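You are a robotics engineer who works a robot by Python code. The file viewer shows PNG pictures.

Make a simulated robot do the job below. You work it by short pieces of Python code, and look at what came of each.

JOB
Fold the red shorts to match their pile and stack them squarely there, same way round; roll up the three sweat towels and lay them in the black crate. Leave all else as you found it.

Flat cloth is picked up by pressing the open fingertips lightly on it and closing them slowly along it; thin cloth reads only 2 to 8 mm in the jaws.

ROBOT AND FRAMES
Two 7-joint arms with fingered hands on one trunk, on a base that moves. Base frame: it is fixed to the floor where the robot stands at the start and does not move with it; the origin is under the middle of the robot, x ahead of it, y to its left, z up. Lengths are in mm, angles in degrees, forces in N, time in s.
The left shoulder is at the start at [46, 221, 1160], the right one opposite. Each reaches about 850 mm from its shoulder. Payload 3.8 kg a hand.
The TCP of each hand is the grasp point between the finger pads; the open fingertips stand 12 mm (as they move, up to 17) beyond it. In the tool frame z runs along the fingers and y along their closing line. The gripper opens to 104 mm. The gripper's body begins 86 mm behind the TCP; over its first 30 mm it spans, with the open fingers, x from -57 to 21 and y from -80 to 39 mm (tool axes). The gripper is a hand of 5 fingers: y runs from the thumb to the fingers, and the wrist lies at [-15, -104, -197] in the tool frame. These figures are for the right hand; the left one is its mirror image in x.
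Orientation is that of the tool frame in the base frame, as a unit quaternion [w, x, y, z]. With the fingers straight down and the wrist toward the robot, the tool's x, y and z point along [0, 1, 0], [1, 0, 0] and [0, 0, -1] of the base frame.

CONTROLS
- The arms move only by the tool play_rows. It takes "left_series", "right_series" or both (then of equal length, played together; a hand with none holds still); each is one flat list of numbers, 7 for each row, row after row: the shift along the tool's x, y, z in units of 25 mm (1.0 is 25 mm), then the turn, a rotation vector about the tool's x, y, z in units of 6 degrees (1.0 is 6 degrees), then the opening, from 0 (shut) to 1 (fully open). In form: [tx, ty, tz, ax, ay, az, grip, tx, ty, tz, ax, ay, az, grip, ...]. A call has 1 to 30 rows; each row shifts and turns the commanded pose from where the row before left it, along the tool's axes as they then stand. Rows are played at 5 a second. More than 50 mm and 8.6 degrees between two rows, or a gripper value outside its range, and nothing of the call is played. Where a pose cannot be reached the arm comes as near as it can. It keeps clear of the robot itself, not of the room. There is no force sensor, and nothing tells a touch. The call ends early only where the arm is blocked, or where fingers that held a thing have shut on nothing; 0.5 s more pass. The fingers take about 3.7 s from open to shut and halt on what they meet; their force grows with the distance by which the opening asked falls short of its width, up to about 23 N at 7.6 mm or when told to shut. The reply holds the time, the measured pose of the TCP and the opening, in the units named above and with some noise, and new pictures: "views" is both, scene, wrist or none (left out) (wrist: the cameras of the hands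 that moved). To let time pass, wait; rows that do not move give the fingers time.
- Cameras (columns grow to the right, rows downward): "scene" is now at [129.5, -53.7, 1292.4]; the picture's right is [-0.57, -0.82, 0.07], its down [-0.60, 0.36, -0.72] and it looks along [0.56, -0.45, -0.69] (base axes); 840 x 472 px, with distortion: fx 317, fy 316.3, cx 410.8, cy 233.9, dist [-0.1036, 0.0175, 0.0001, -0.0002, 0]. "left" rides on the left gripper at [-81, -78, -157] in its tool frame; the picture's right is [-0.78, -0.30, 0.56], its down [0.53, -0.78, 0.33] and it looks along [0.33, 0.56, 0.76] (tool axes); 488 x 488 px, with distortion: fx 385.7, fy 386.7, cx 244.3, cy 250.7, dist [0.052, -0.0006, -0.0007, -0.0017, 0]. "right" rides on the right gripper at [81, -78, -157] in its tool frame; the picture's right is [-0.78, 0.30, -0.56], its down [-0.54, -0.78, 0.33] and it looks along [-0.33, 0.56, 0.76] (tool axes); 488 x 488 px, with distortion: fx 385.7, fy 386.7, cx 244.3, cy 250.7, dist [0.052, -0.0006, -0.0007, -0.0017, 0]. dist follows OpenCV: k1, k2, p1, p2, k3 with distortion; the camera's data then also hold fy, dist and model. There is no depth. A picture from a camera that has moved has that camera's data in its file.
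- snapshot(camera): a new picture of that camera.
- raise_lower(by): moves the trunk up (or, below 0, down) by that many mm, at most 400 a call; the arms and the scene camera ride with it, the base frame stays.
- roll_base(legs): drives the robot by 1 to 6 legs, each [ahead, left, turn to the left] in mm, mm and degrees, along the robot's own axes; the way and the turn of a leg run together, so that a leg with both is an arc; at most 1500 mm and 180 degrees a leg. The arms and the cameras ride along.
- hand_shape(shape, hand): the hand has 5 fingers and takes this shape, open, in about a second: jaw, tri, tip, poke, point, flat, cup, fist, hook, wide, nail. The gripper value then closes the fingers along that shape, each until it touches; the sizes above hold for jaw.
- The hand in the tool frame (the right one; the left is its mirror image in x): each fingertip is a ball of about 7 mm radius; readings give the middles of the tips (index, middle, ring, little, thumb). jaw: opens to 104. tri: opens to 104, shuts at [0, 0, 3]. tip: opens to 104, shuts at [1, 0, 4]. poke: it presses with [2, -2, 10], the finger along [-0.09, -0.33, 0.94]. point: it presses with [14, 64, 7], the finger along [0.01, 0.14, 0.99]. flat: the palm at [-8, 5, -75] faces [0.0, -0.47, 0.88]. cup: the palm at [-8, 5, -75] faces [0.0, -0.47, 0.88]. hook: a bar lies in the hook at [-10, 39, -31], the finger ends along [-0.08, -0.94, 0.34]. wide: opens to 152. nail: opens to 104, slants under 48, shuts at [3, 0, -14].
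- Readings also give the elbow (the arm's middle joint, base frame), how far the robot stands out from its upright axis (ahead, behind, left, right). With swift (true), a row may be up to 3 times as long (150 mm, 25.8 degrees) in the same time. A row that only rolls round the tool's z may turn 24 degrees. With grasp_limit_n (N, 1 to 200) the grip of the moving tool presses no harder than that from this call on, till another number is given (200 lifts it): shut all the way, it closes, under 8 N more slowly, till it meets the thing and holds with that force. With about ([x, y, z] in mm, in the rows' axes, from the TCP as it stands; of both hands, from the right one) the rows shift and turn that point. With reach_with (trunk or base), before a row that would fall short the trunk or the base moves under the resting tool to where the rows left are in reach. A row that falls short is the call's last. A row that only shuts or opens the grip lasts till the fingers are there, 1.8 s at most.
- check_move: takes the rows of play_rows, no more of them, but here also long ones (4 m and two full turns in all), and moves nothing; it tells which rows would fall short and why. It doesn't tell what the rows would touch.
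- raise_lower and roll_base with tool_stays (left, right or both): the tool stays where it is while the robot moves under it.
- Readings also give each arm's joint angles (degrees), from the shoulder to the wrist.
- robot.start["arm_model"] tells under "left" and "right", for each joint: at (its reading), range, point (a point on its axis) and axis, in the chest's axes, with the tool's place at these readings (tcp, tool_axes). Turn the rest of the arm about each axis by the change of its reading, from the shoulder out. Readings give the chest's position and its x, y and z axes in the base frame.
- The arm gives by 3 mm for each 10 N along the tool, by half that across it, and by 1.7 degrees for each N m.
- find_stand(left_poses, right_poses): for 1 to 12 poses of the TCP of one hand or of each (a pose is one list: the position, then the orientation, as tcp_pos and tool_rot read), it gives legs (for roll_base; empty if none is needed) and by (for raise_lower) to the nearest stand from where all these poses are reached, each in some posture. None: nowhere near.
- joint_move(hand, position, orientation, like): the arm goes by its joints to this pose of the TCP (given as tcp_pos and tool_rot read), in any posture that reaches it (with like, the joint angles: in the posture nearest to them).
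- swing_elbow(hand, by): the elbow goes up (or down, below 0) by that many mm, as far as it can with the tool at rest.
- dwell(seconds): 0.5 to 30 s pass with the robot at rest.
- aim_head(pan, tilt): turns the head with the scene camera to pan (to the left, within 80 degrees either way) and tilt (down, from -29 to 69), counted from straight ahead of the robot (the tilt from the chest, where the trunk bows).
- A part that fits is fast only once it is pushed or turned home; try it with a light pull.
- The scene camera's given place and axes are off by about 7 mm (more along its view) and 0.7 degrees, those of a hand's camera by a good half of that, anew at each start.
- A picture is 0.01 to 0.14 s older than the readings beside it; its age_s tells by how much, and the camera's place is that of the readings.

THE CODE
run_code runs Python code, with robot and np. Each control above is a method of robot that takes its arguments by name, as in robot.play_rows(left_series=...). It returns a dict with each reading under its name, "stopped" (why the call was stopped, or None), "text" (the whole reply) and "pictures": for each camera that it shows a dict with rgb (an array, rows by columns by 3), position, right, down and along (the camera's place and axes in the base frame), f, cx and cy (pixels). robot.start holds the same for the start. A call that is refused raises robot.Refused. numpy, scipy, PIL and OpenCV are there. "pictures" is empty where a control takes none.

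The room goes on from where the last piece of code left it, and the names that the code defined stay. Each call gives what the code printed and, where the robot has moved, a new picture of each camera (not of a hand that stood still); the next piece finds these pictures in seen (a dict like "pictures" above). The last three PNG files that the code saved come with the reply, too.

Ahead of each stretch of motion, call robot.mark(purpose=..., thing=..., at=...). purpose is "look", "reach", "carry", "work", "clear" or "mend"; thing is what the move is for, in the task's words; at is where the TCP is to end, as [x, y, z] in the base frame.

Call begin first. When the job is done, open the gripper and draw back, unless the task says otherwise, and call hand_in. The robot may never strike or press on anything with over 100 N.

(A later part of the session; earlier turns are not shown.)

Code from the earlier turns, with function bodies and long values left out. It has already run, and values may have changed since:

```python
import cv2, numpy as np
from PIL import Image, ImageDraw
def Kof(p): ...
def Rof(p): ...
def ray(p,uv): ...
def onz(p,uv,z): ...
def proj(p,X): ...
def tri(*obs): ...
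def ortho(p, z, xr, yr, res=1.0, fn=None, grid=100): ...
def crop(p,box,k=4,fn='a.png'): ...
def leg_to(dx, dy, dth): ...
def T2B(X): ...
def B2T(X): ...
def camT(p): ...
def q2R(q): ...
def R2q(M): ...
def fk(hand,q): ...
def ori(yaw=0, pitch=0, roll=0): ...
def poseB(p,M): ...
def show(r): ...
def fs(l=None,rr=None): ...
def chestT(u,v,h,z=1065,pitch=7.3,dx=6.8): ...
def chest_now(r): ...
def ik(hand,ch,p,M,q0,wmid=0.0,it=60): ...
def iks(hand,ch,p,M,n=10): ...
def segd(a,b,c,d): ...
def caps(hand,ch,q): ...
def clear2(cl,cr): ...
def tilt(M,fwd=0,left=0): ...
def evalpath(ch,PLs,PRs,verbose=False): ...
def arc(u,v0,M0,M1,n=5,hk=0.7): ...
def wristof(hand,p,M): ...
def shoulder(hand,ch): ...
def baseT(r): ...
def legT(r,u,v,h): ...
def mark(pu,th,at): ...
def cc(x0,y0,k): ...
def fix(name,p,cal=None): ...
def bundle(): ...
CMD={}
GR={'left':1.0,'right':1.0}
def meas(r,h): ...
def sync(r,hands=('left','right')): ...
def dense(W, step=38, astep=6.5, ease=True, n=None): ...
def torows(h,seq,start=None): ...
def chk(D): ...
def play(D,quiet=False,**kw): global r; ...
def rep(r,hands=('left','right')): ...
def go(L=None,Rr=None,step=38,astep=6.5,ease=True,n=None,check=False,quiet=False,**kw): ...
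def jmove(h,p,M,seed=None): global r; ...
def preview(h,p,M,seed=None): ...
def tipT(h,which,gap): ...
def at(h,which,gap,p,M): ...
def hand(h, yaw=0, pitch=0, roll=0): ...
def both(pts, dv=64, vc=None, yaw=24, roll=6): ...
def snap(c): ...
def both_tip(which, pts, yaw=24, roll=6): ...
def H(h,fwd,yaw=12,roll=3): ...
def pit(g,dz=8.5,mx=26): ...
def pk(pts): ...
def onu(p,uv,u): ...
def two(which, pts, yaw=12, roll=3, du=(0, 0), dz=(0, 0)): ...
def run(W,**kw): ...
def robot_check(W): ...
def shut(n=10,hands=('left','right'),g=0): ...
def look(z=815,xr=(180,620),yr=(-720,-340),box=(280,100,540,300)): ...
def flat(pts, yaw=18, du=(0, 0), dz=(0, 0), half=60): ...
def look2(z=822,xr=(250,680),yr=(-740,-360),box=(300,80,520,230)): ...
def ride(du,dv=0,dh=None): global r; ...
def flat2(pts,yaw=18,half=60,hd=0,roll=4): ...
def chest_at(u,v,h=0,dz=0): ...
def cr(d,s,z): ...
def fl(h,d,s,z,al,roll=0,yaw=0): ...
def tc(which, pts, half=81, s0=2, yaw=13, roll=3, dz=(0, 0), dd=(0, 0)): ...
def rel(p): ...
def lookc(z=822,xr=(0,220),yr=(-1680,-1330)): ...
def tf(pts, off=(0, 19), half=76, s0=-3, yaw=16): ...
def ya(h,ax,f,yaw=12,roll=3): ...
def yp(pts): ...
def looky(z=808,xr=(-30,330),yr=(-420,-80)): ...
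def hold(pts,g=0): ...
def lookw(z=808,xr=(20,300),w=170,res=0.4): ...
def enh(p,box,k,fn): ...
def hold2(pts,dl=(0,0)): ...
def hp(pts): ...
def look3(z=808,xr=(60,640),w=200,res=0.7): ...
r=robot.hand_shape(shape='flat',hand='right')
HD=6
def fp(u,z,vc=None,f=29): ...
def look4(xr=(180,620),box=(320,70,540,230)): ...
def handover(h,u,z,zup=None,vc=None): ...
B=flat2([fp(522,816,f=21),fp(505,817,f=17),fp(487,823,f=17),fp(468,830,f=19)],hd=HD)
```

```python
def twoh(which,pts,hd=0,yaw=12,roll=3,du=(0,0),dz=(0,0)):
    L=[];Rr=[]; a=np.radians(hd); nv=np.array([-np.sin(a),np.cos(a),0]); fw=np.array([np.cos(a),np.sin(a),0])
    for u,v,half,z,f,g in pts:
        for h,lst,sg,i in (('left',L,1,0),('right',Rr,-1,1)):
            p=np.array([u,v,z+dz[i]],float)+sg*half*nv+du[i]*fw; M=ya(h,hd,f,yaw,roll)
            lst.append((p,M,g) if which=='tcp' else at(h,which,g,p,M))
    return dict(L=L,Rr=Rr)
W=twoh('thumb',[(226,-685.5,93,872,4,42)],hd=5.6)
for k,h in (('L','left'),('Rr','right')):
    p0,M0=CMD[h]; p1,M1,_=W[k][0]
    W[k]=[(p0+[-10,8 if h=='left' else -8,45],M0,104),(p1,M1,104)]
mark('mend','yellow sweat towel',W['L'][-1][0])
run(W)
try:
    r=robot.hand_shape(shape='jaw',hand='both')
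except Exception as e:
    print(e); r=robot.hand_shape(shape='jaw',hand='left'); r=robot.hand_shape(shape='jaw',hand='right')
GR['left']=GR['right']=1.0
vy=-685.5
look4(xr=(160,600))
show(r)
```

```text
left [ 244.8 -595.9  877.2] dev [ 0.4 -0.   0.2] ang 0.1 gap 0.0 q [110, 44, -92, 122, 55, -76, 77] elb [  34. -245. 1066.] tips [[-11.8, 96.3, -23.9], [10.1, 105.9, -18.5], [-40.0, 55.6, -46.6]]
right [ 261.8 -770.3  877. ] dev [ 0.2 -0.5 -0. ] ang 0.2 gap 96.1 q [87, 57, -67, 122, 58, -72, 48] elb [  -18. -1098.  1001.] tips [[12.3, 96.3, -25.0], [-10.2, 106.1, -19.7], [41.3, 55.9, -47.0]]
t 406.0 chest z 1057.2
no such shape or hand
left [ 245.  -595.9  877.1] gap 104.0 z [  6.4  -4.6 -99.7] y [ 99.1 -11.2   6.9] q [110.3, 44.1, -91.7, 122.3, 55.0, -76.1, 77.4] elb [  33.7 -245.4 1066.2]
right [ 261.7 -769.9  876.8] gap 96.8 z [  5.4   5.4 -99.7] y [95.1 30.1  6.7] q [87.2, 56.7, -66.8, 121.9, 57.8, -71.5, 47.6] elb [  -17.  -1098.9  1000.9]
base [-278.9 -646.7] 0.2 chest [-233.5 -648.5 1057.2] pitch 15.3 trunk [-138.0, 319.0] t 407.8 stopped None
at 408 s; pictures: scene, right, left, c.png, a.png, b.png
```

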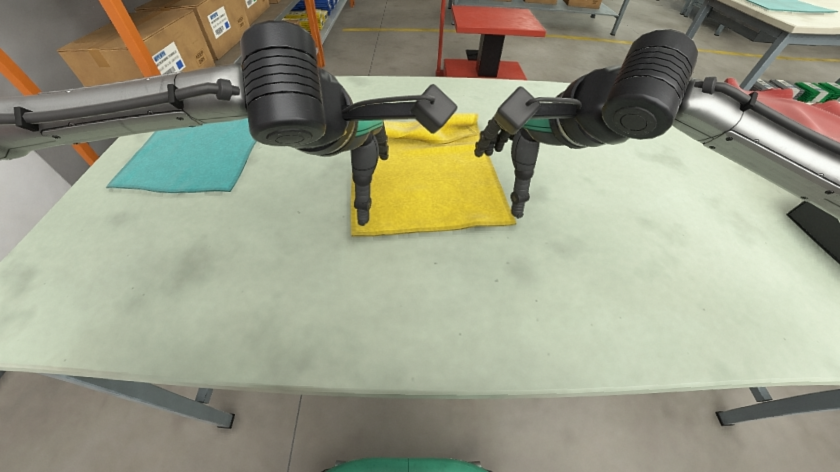

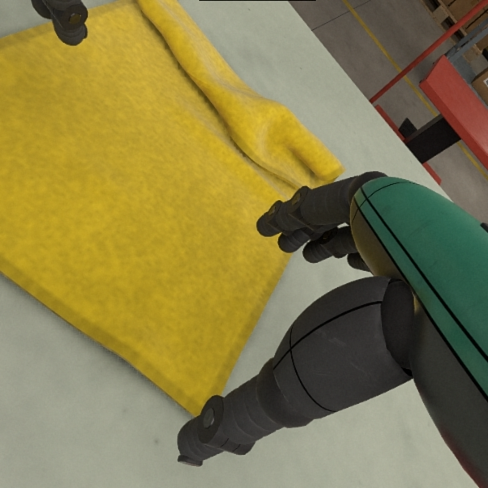

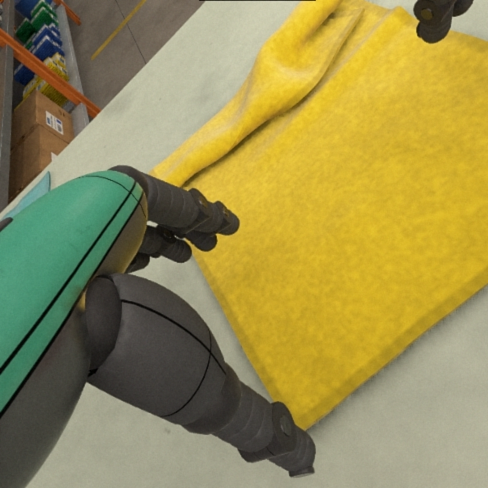

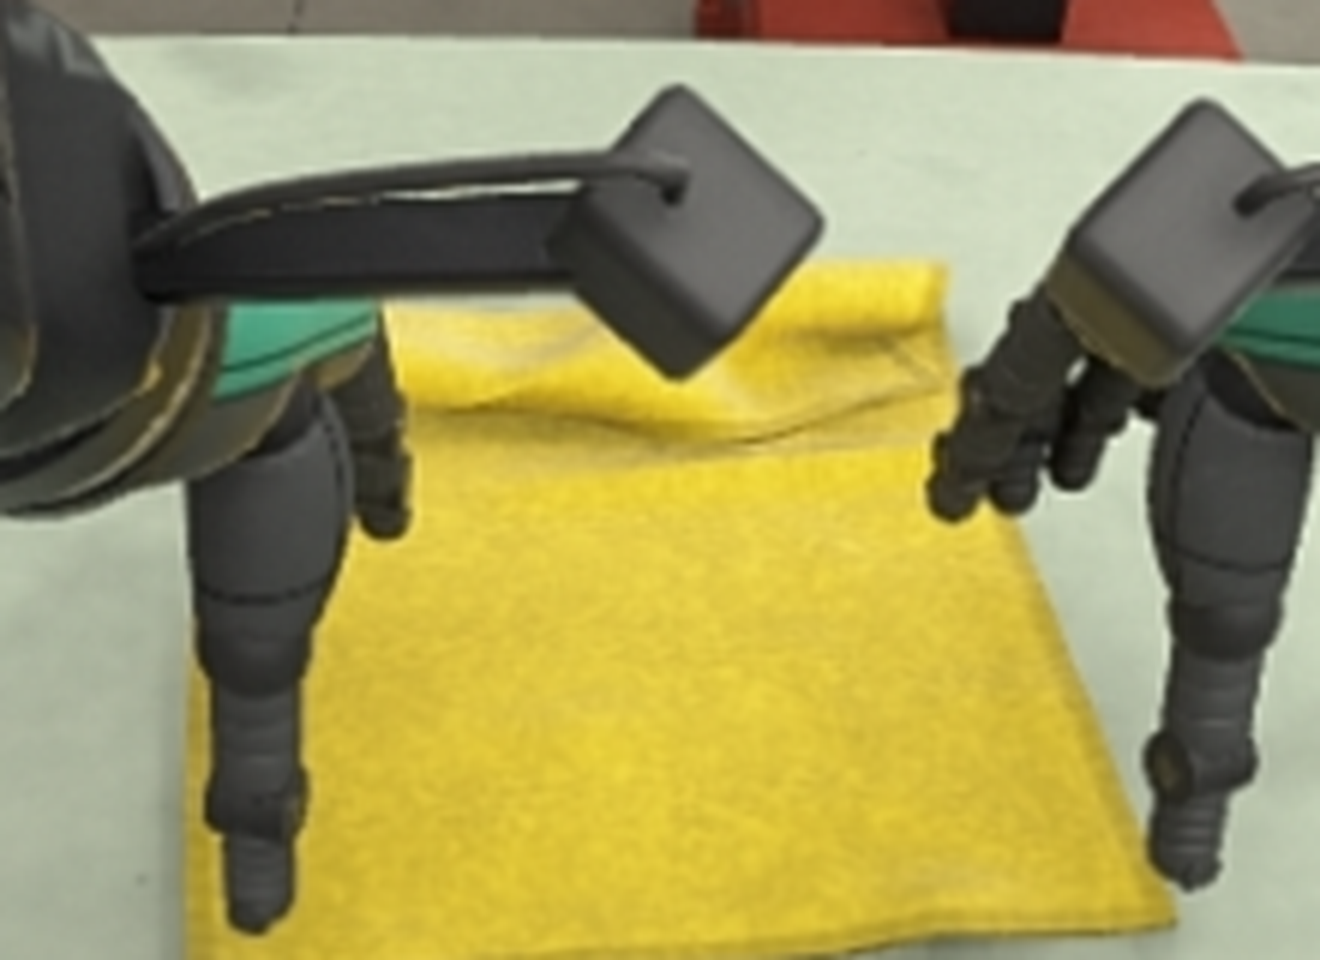

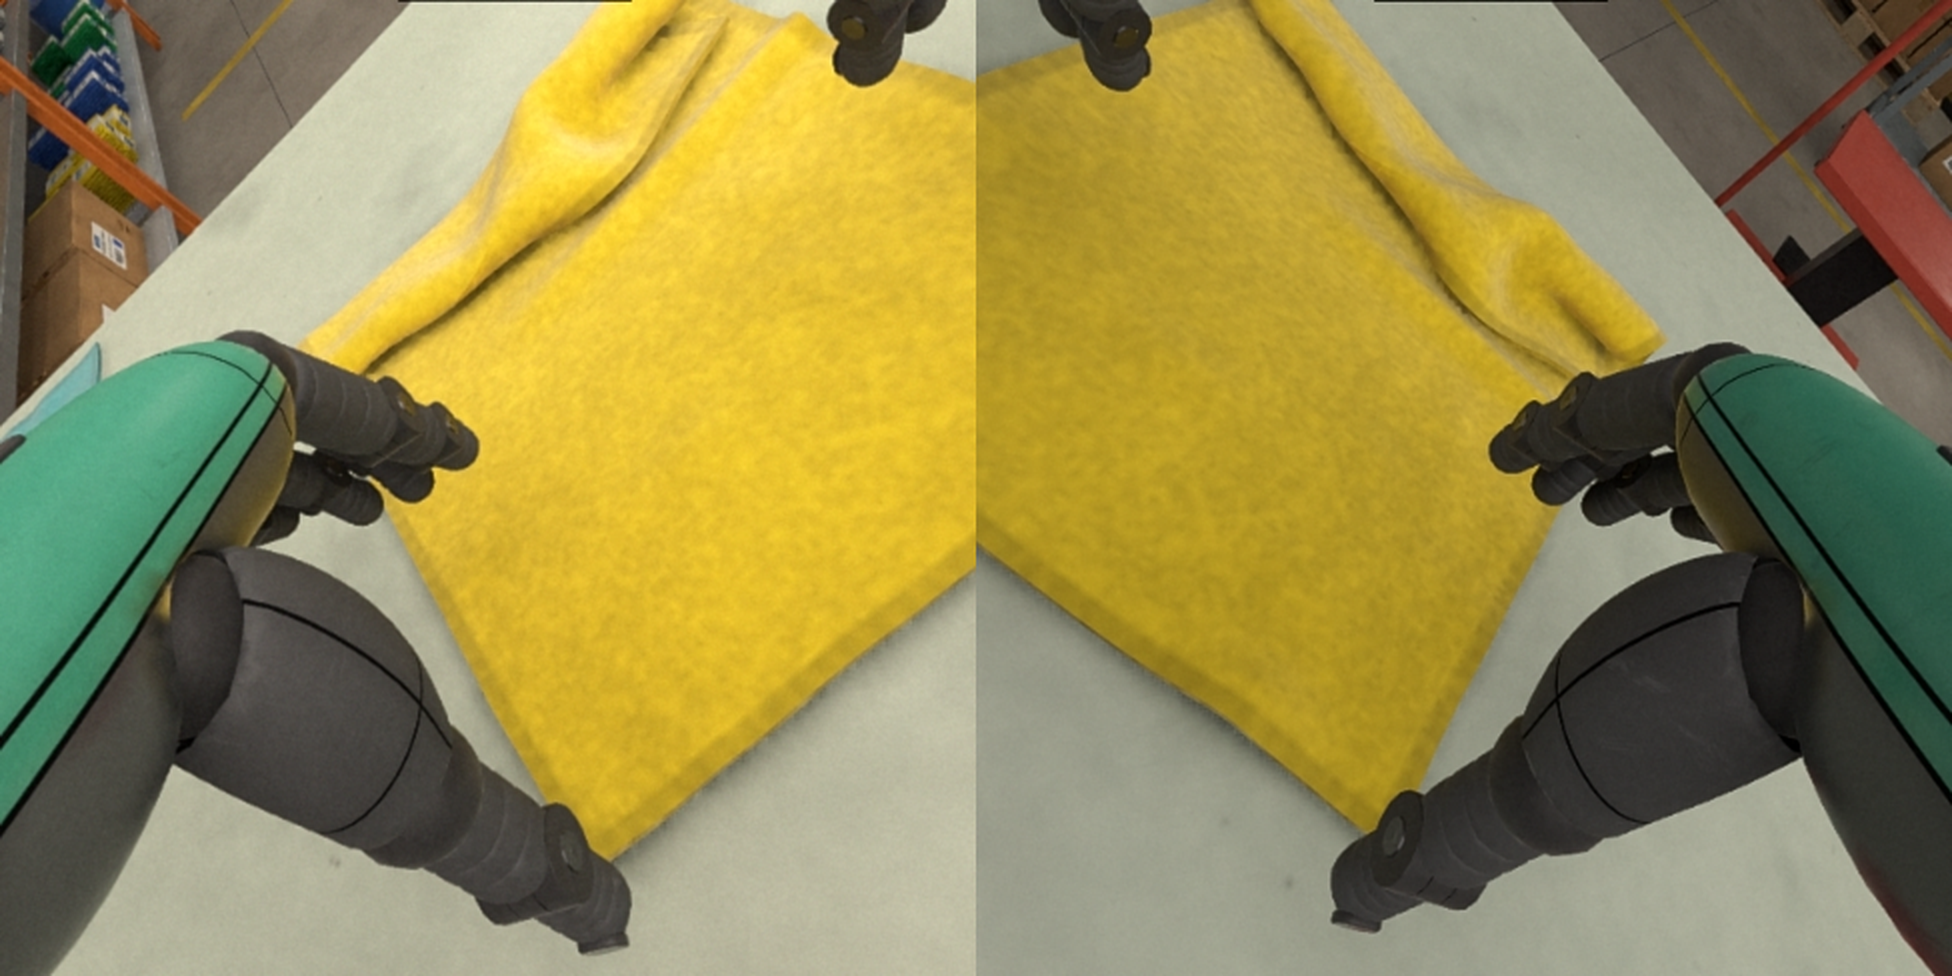

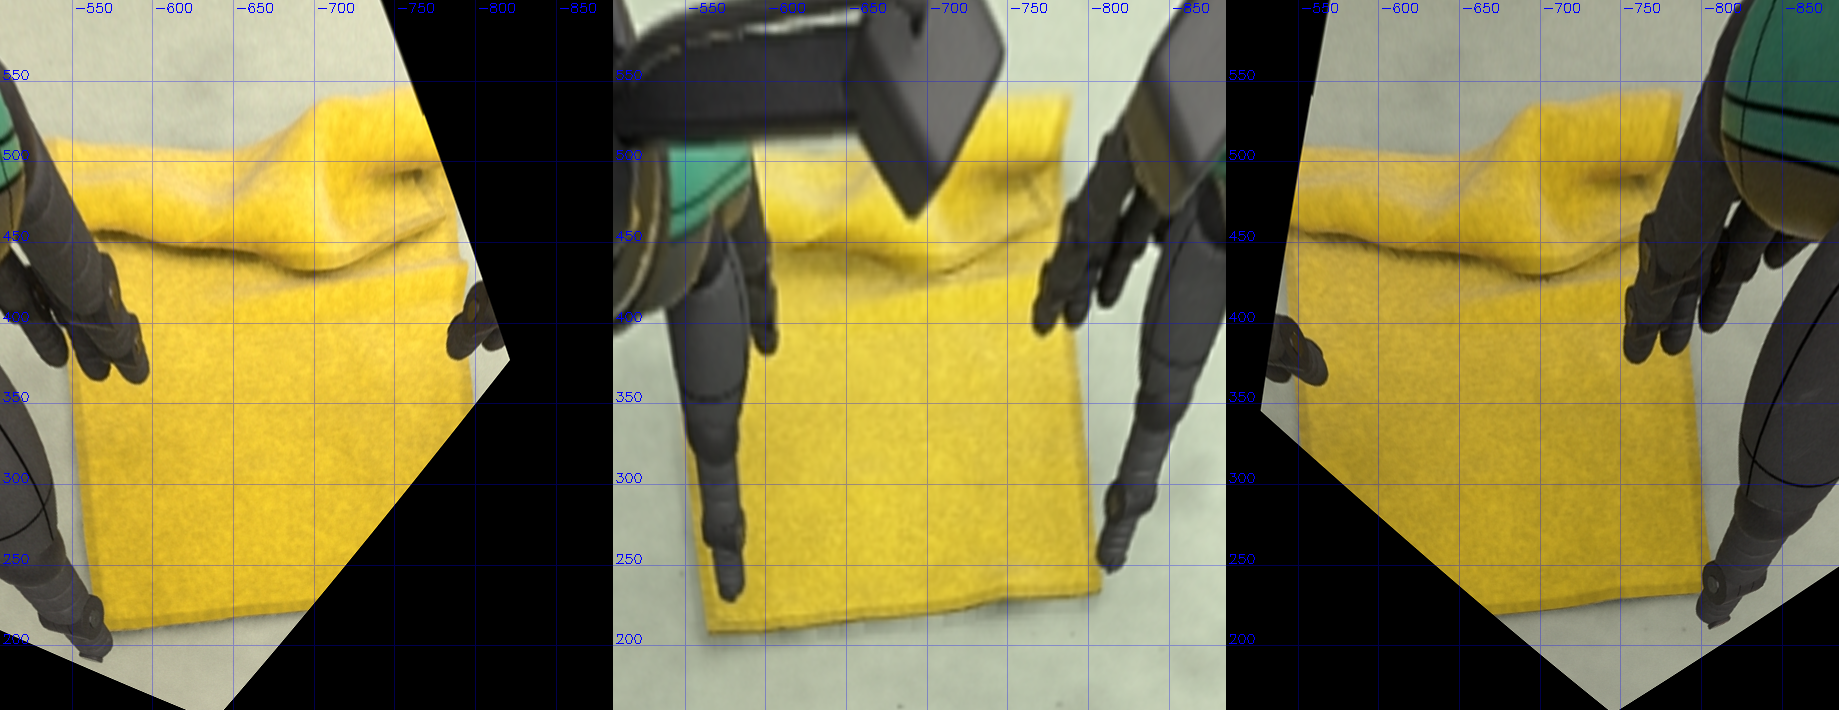

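```python
W=twoh('thumb',[(226,-685,93,835,3,62),(228,-685,93,818,2.2,42),(228,-685,93,811.5,2.2,42)],hd=6,dz=(-0.7,0))
mark('mend','yellow sweat towel',W['L'][-1][0])
run(W)
dwell=robot.dwell
print(r['left_fingertips'],r['right_fingertips'])
shut(9)
lookw(xr=(150,380))
```

```text
left [ 245.5 -595.7  816.9] dev [-0.5 -0.4  2. ] ang 0.3 gap 41.4 q [104, 43, -96, 121, 48, -72, 80] elb [  37. -249. 1041.] tips [[-5.8, 26.5, 3.6], [10.6, 29.0, 4.4], [0.8, -24.8, 1.8]]
right [ 263.9 -768.6  818.3] dev [-0.3  0.4  2.7] ang 0.3 gap 41.8 q [81, 56, -70, 119, 52, -66, 48] elb [  -21. -1096.   981.] tips [[5.9, 27.5, 3.9], [-11.1, 27.8, 4.0], [0.7, -29.7, 2.7]]
t 411.1 chest z 1057.8
[[-5.8, 26.5, 3.6], [10.6, 29.0, 4.4], [27.6, 28.9, -0.3], [42.9, 30.8, -11.8], [0.8, -24.8, 1.8]] [[5.9, 27.5, 3.9], [-11.1, 27.8, 4.0], [-27.3, 28.2, 0.3], [-41.5, 30.4, -11.6], [0.7, -29.7, 2.7]]
left [ 245.1 -596.3  817. ] dev [-0.9 -1.   2.1] ang 0.2 gap 9.7 q [104, 43, -96, 121, 48, -72, 80] elb [  37. -249. 1041.] tips [[-4.6, 13.4, 4.0], [11.9, 13.0, 2.5], [-0.2, -1.8, 0.1]]
right [ 264.5 -768.5  817.1] dev [0.2 0.5 1.5] ang 0.3 gap 8.6 q [81, 56, -70, 120, 52, -66, 48] elb [  -21. -1096.   980.] tips [[6.3, 10.5, 2.6], [-11.0, 11.1, 2.9], [0.9, -4.7, 0.5]]
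t 414.3 chest z 1057.6
at 414 s; pictures: scene, right, left, a.png, b.png
```

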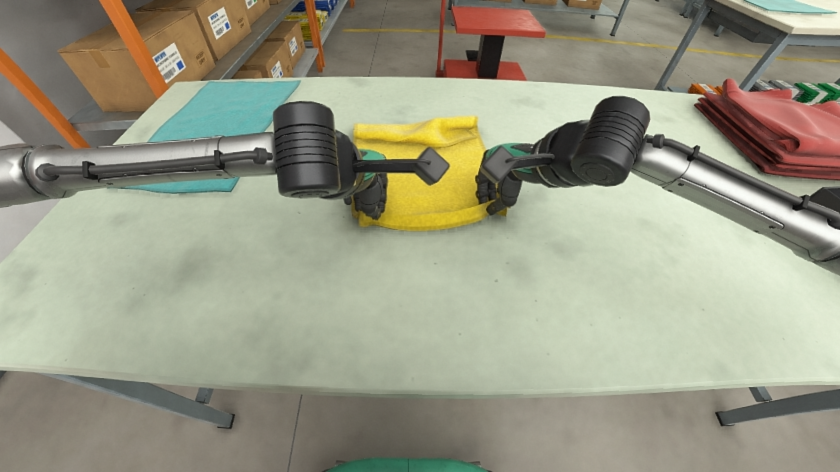

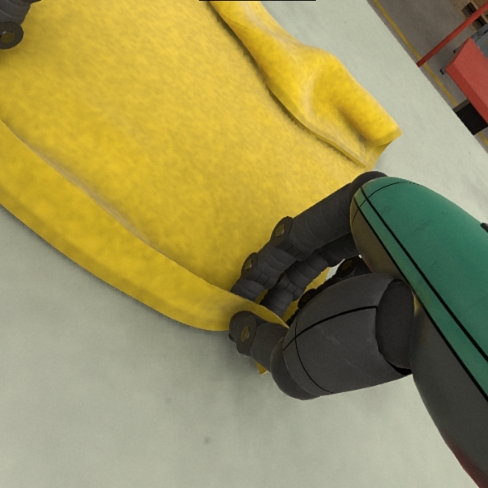

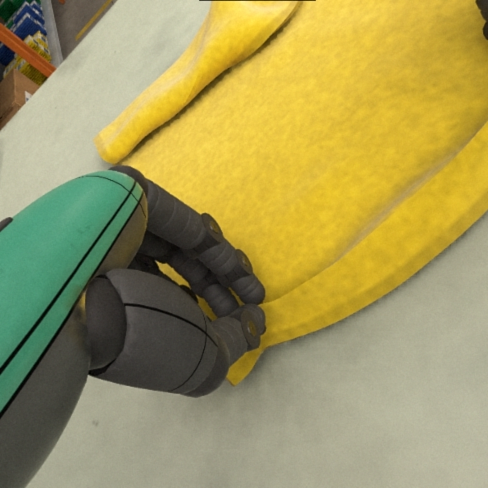

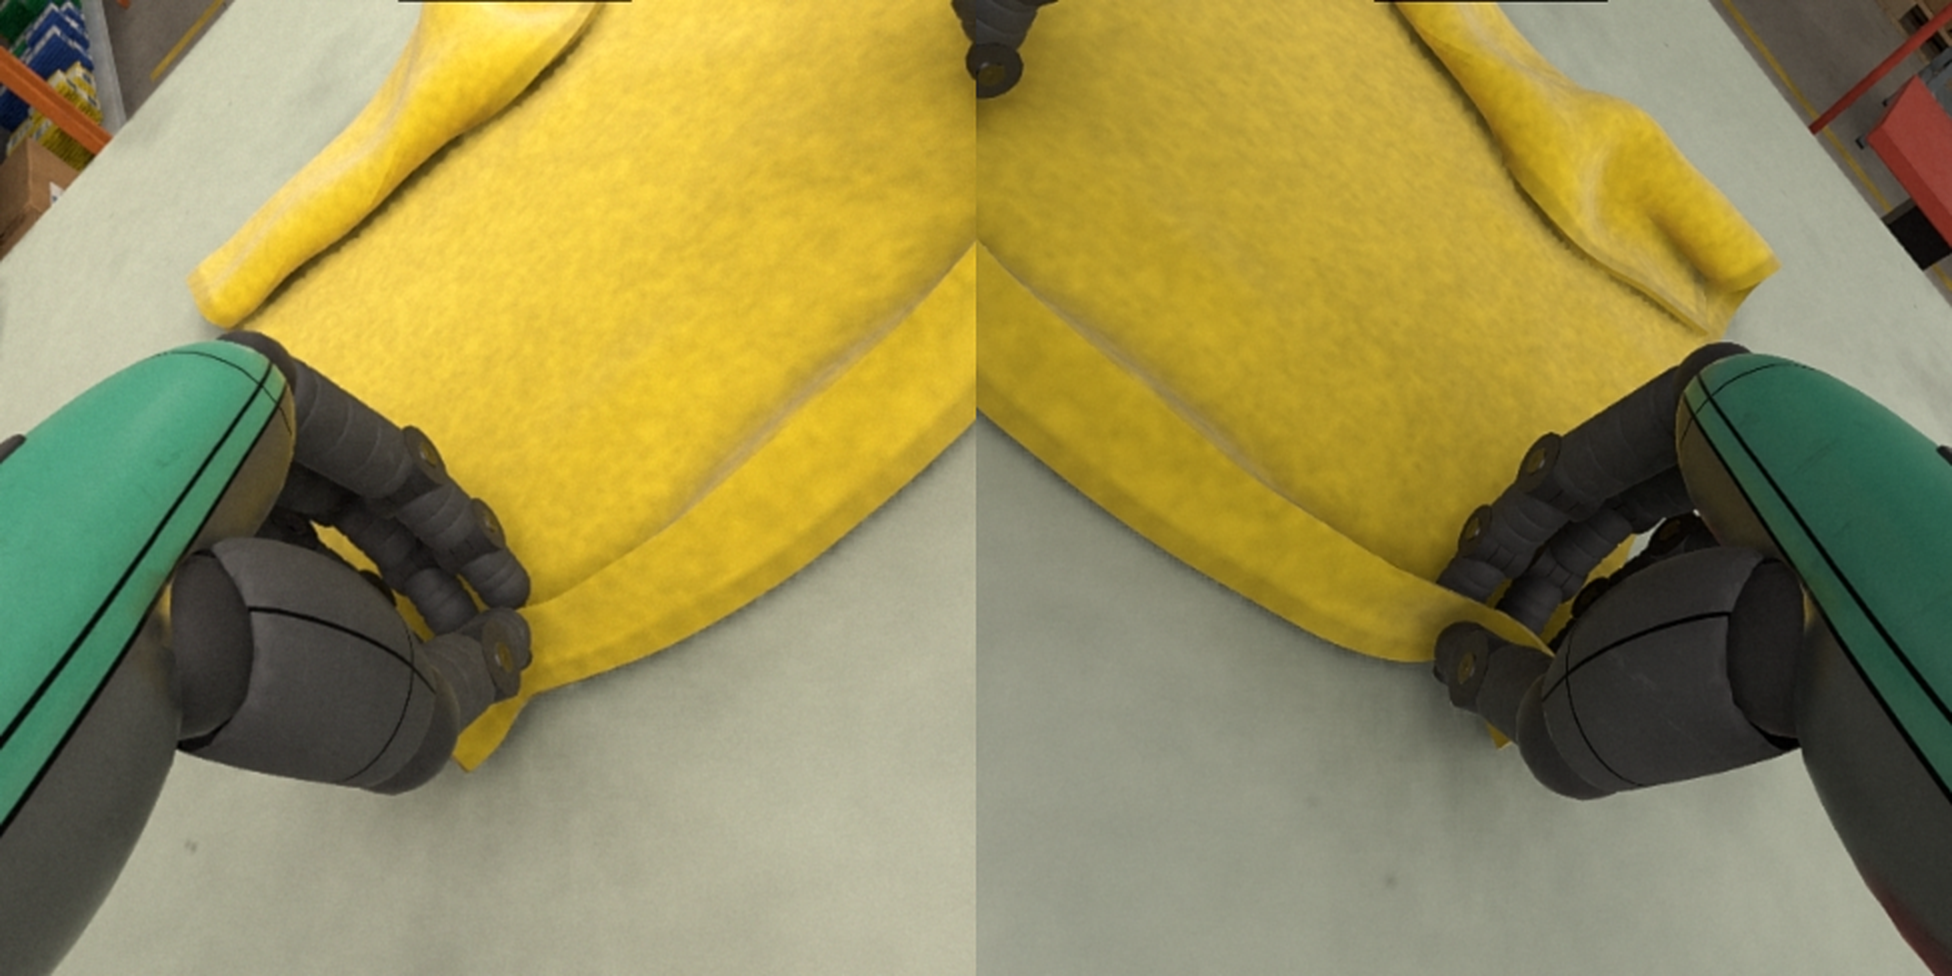

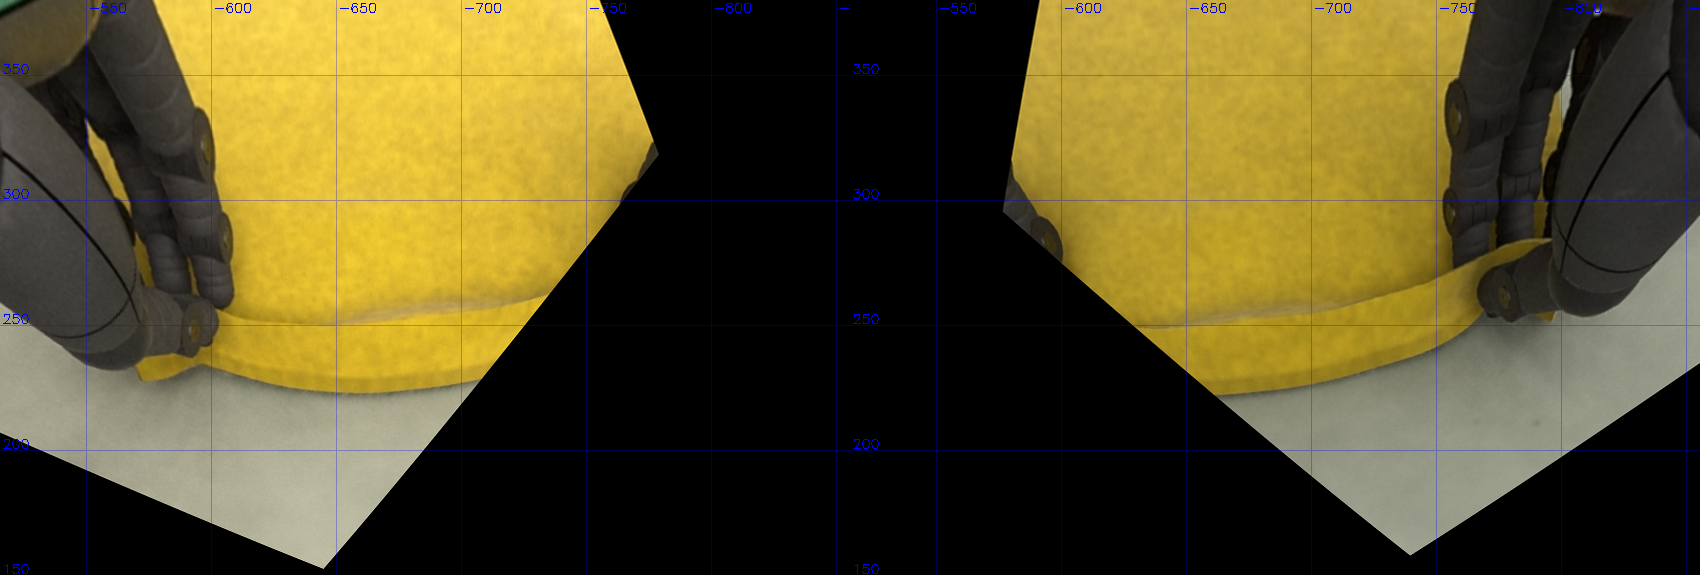

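```python
W=hold([(256,-682,845,6,4,87),(275,-678,920,5,14,87.5),(340,-668,1030,3,32,88),(430,-658,1120,1,48,88),(490,-652,1185,0,55,88)])
mark('mend','yellow sweat towel',W['L'][-1][0])
run(W)
vy=-652
S_=snap('scene'); crop(S_,(270,0,570,240),4,'c.png')
Image.fromarray(np.hstack([snap('left')['rgb'],snap('right')['rgb']])).resize((1952,976),Image.LANCZOS).save('a.png')
```

```text
left [ 490.5 -564.5 1184.4] dev [ 0.5 -0.5 -0.6] ang 0.2 gap 5.0 q [123, 33, -87, 82, 28, -43, 61] elb [  52. -292. 1129.] tips [[-8.0, 14.2, 4.7], [12.3, 10.8, 3.0], [-2.1, 0.1, 0.1]]
right [ 491.1 -739.6 1185. ] dev [1.1 0.4 0. ] ang 0.6 gap 4.0 q [106, 30, -62, 82, 24, -48, 43] elb [  70. -994. 1065.] tips [[1.1, 12.2, 4.6], [-12.7, 11.4, 3.4], [-2.2, -3.7, 0.3]]
t 417.7 chest z 1058.2
at 420 s; pictures: scene, right, left, c.png, a.png
```

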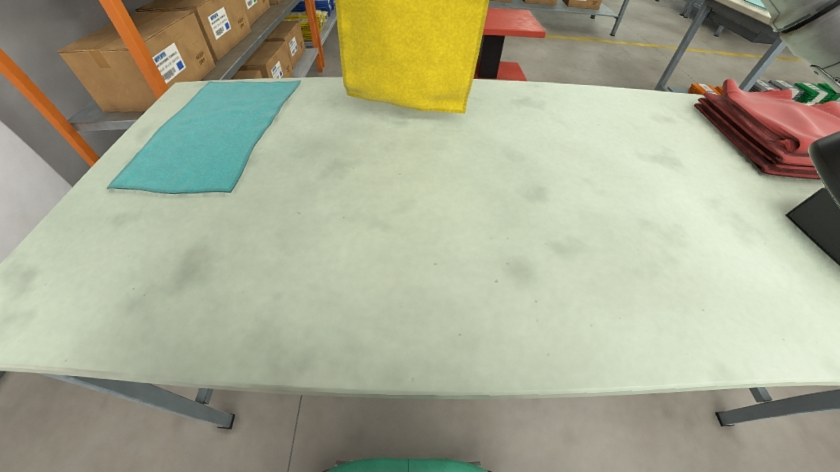

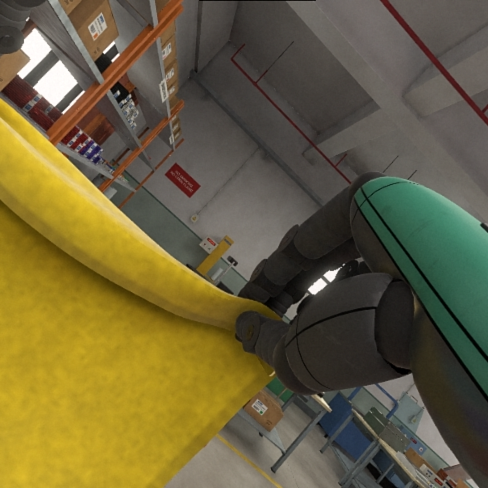

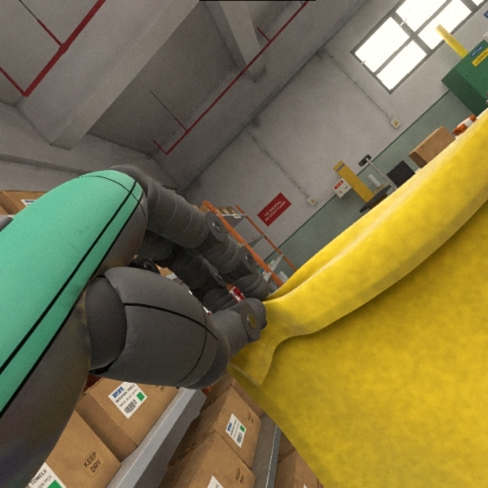

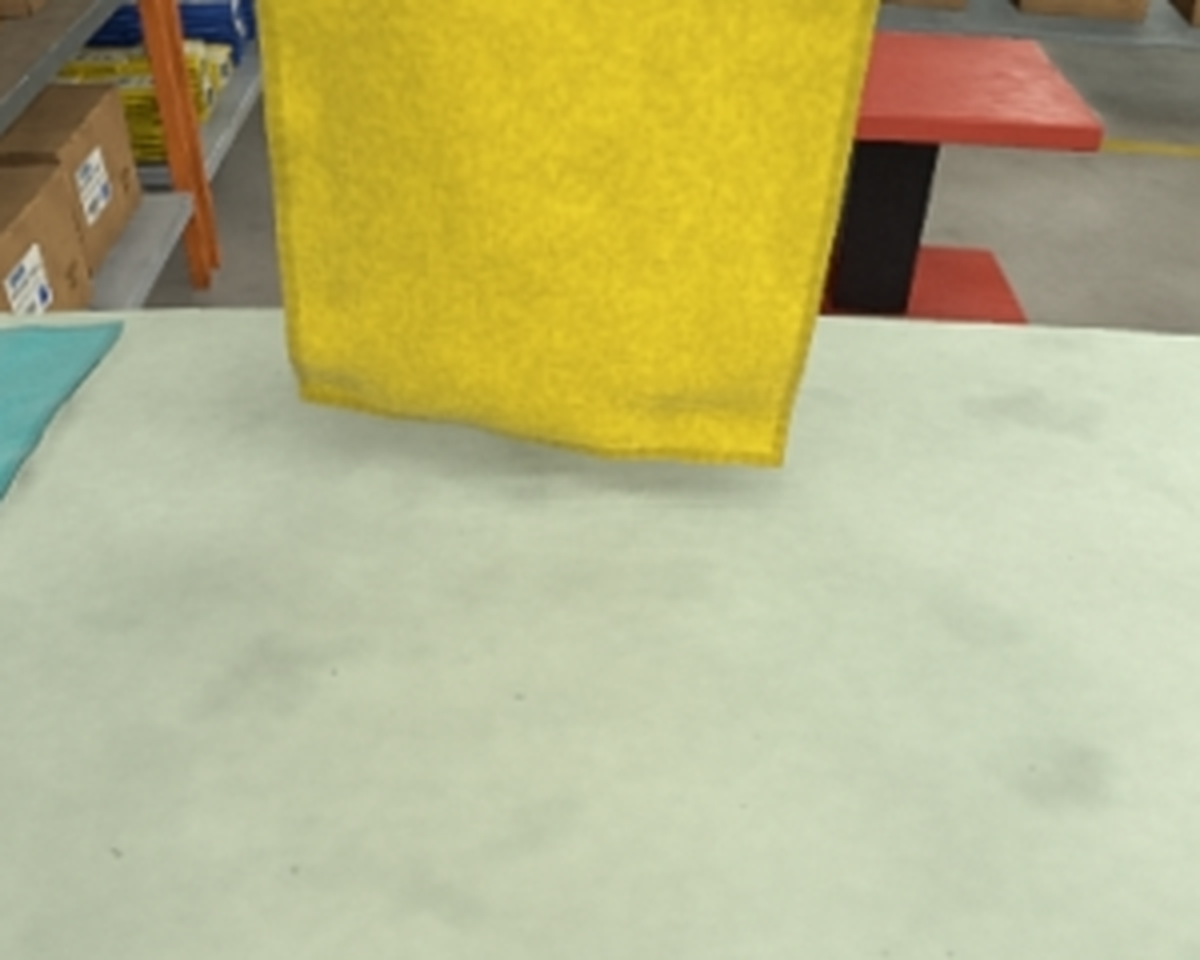

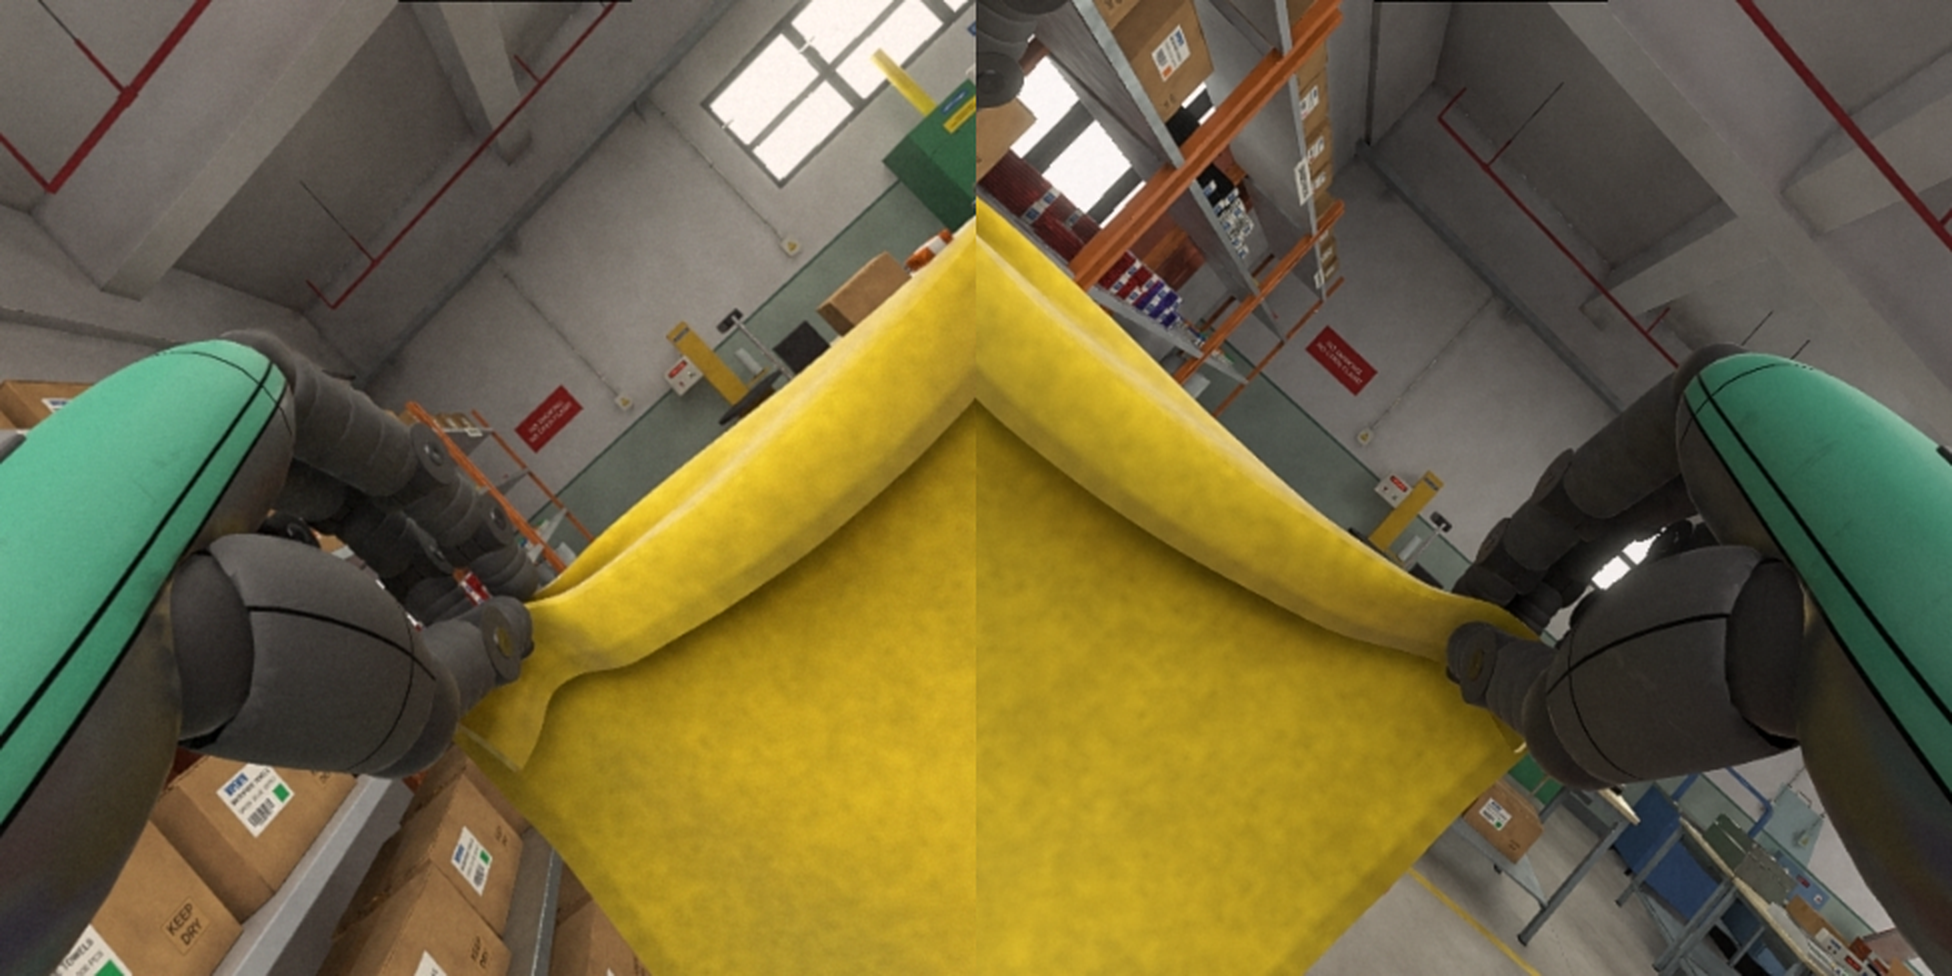

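```python
vy=-650
W=hold([(530,vy,1196,0,55,88),(556,vy,1192,0,55,88),(540,vy,1163,0,53,88),(420,vy,1045,0,33,88),(300,vy,925,0,13,88),(225,vy,858,0,2,88),(186,vy,836,0,-4,88)])
mark('mend','yellow sweat towel',W['L'][-1][0])
run(W,step=30)
look4(xr=(140,600),box=(300,70,540,250))
```

```text
left [ 185.5 -562.   836.1] dev [-0.5 -0.   0.1] ang 0.4 gap 2.9 q [109, 55, -96, 131, 60, -70, 72] elb [  -5. -205. 1059.] tips [[-3.5, 10.5, 3.7], [11.2, 9.3, 4.0], [-0.4, 4.0, -0.9]]
right [ 186.1 -738.2  836.6] dev [ 0.1 -0.2  0.6] ang 0.3 gap 1.8 q [82, 54, -68, 132, 54, -82, 64] elb [  -11. -1088.   981.] tips [[0.9, 11.3, 5.4], [-10.8, 10.5, 4.3], [-0.5, -5.1, 1.6]]
t 425.9 chest z 1057.8
at 426 s; pictures: scene, right, left, c.png, a.png, b.png
```

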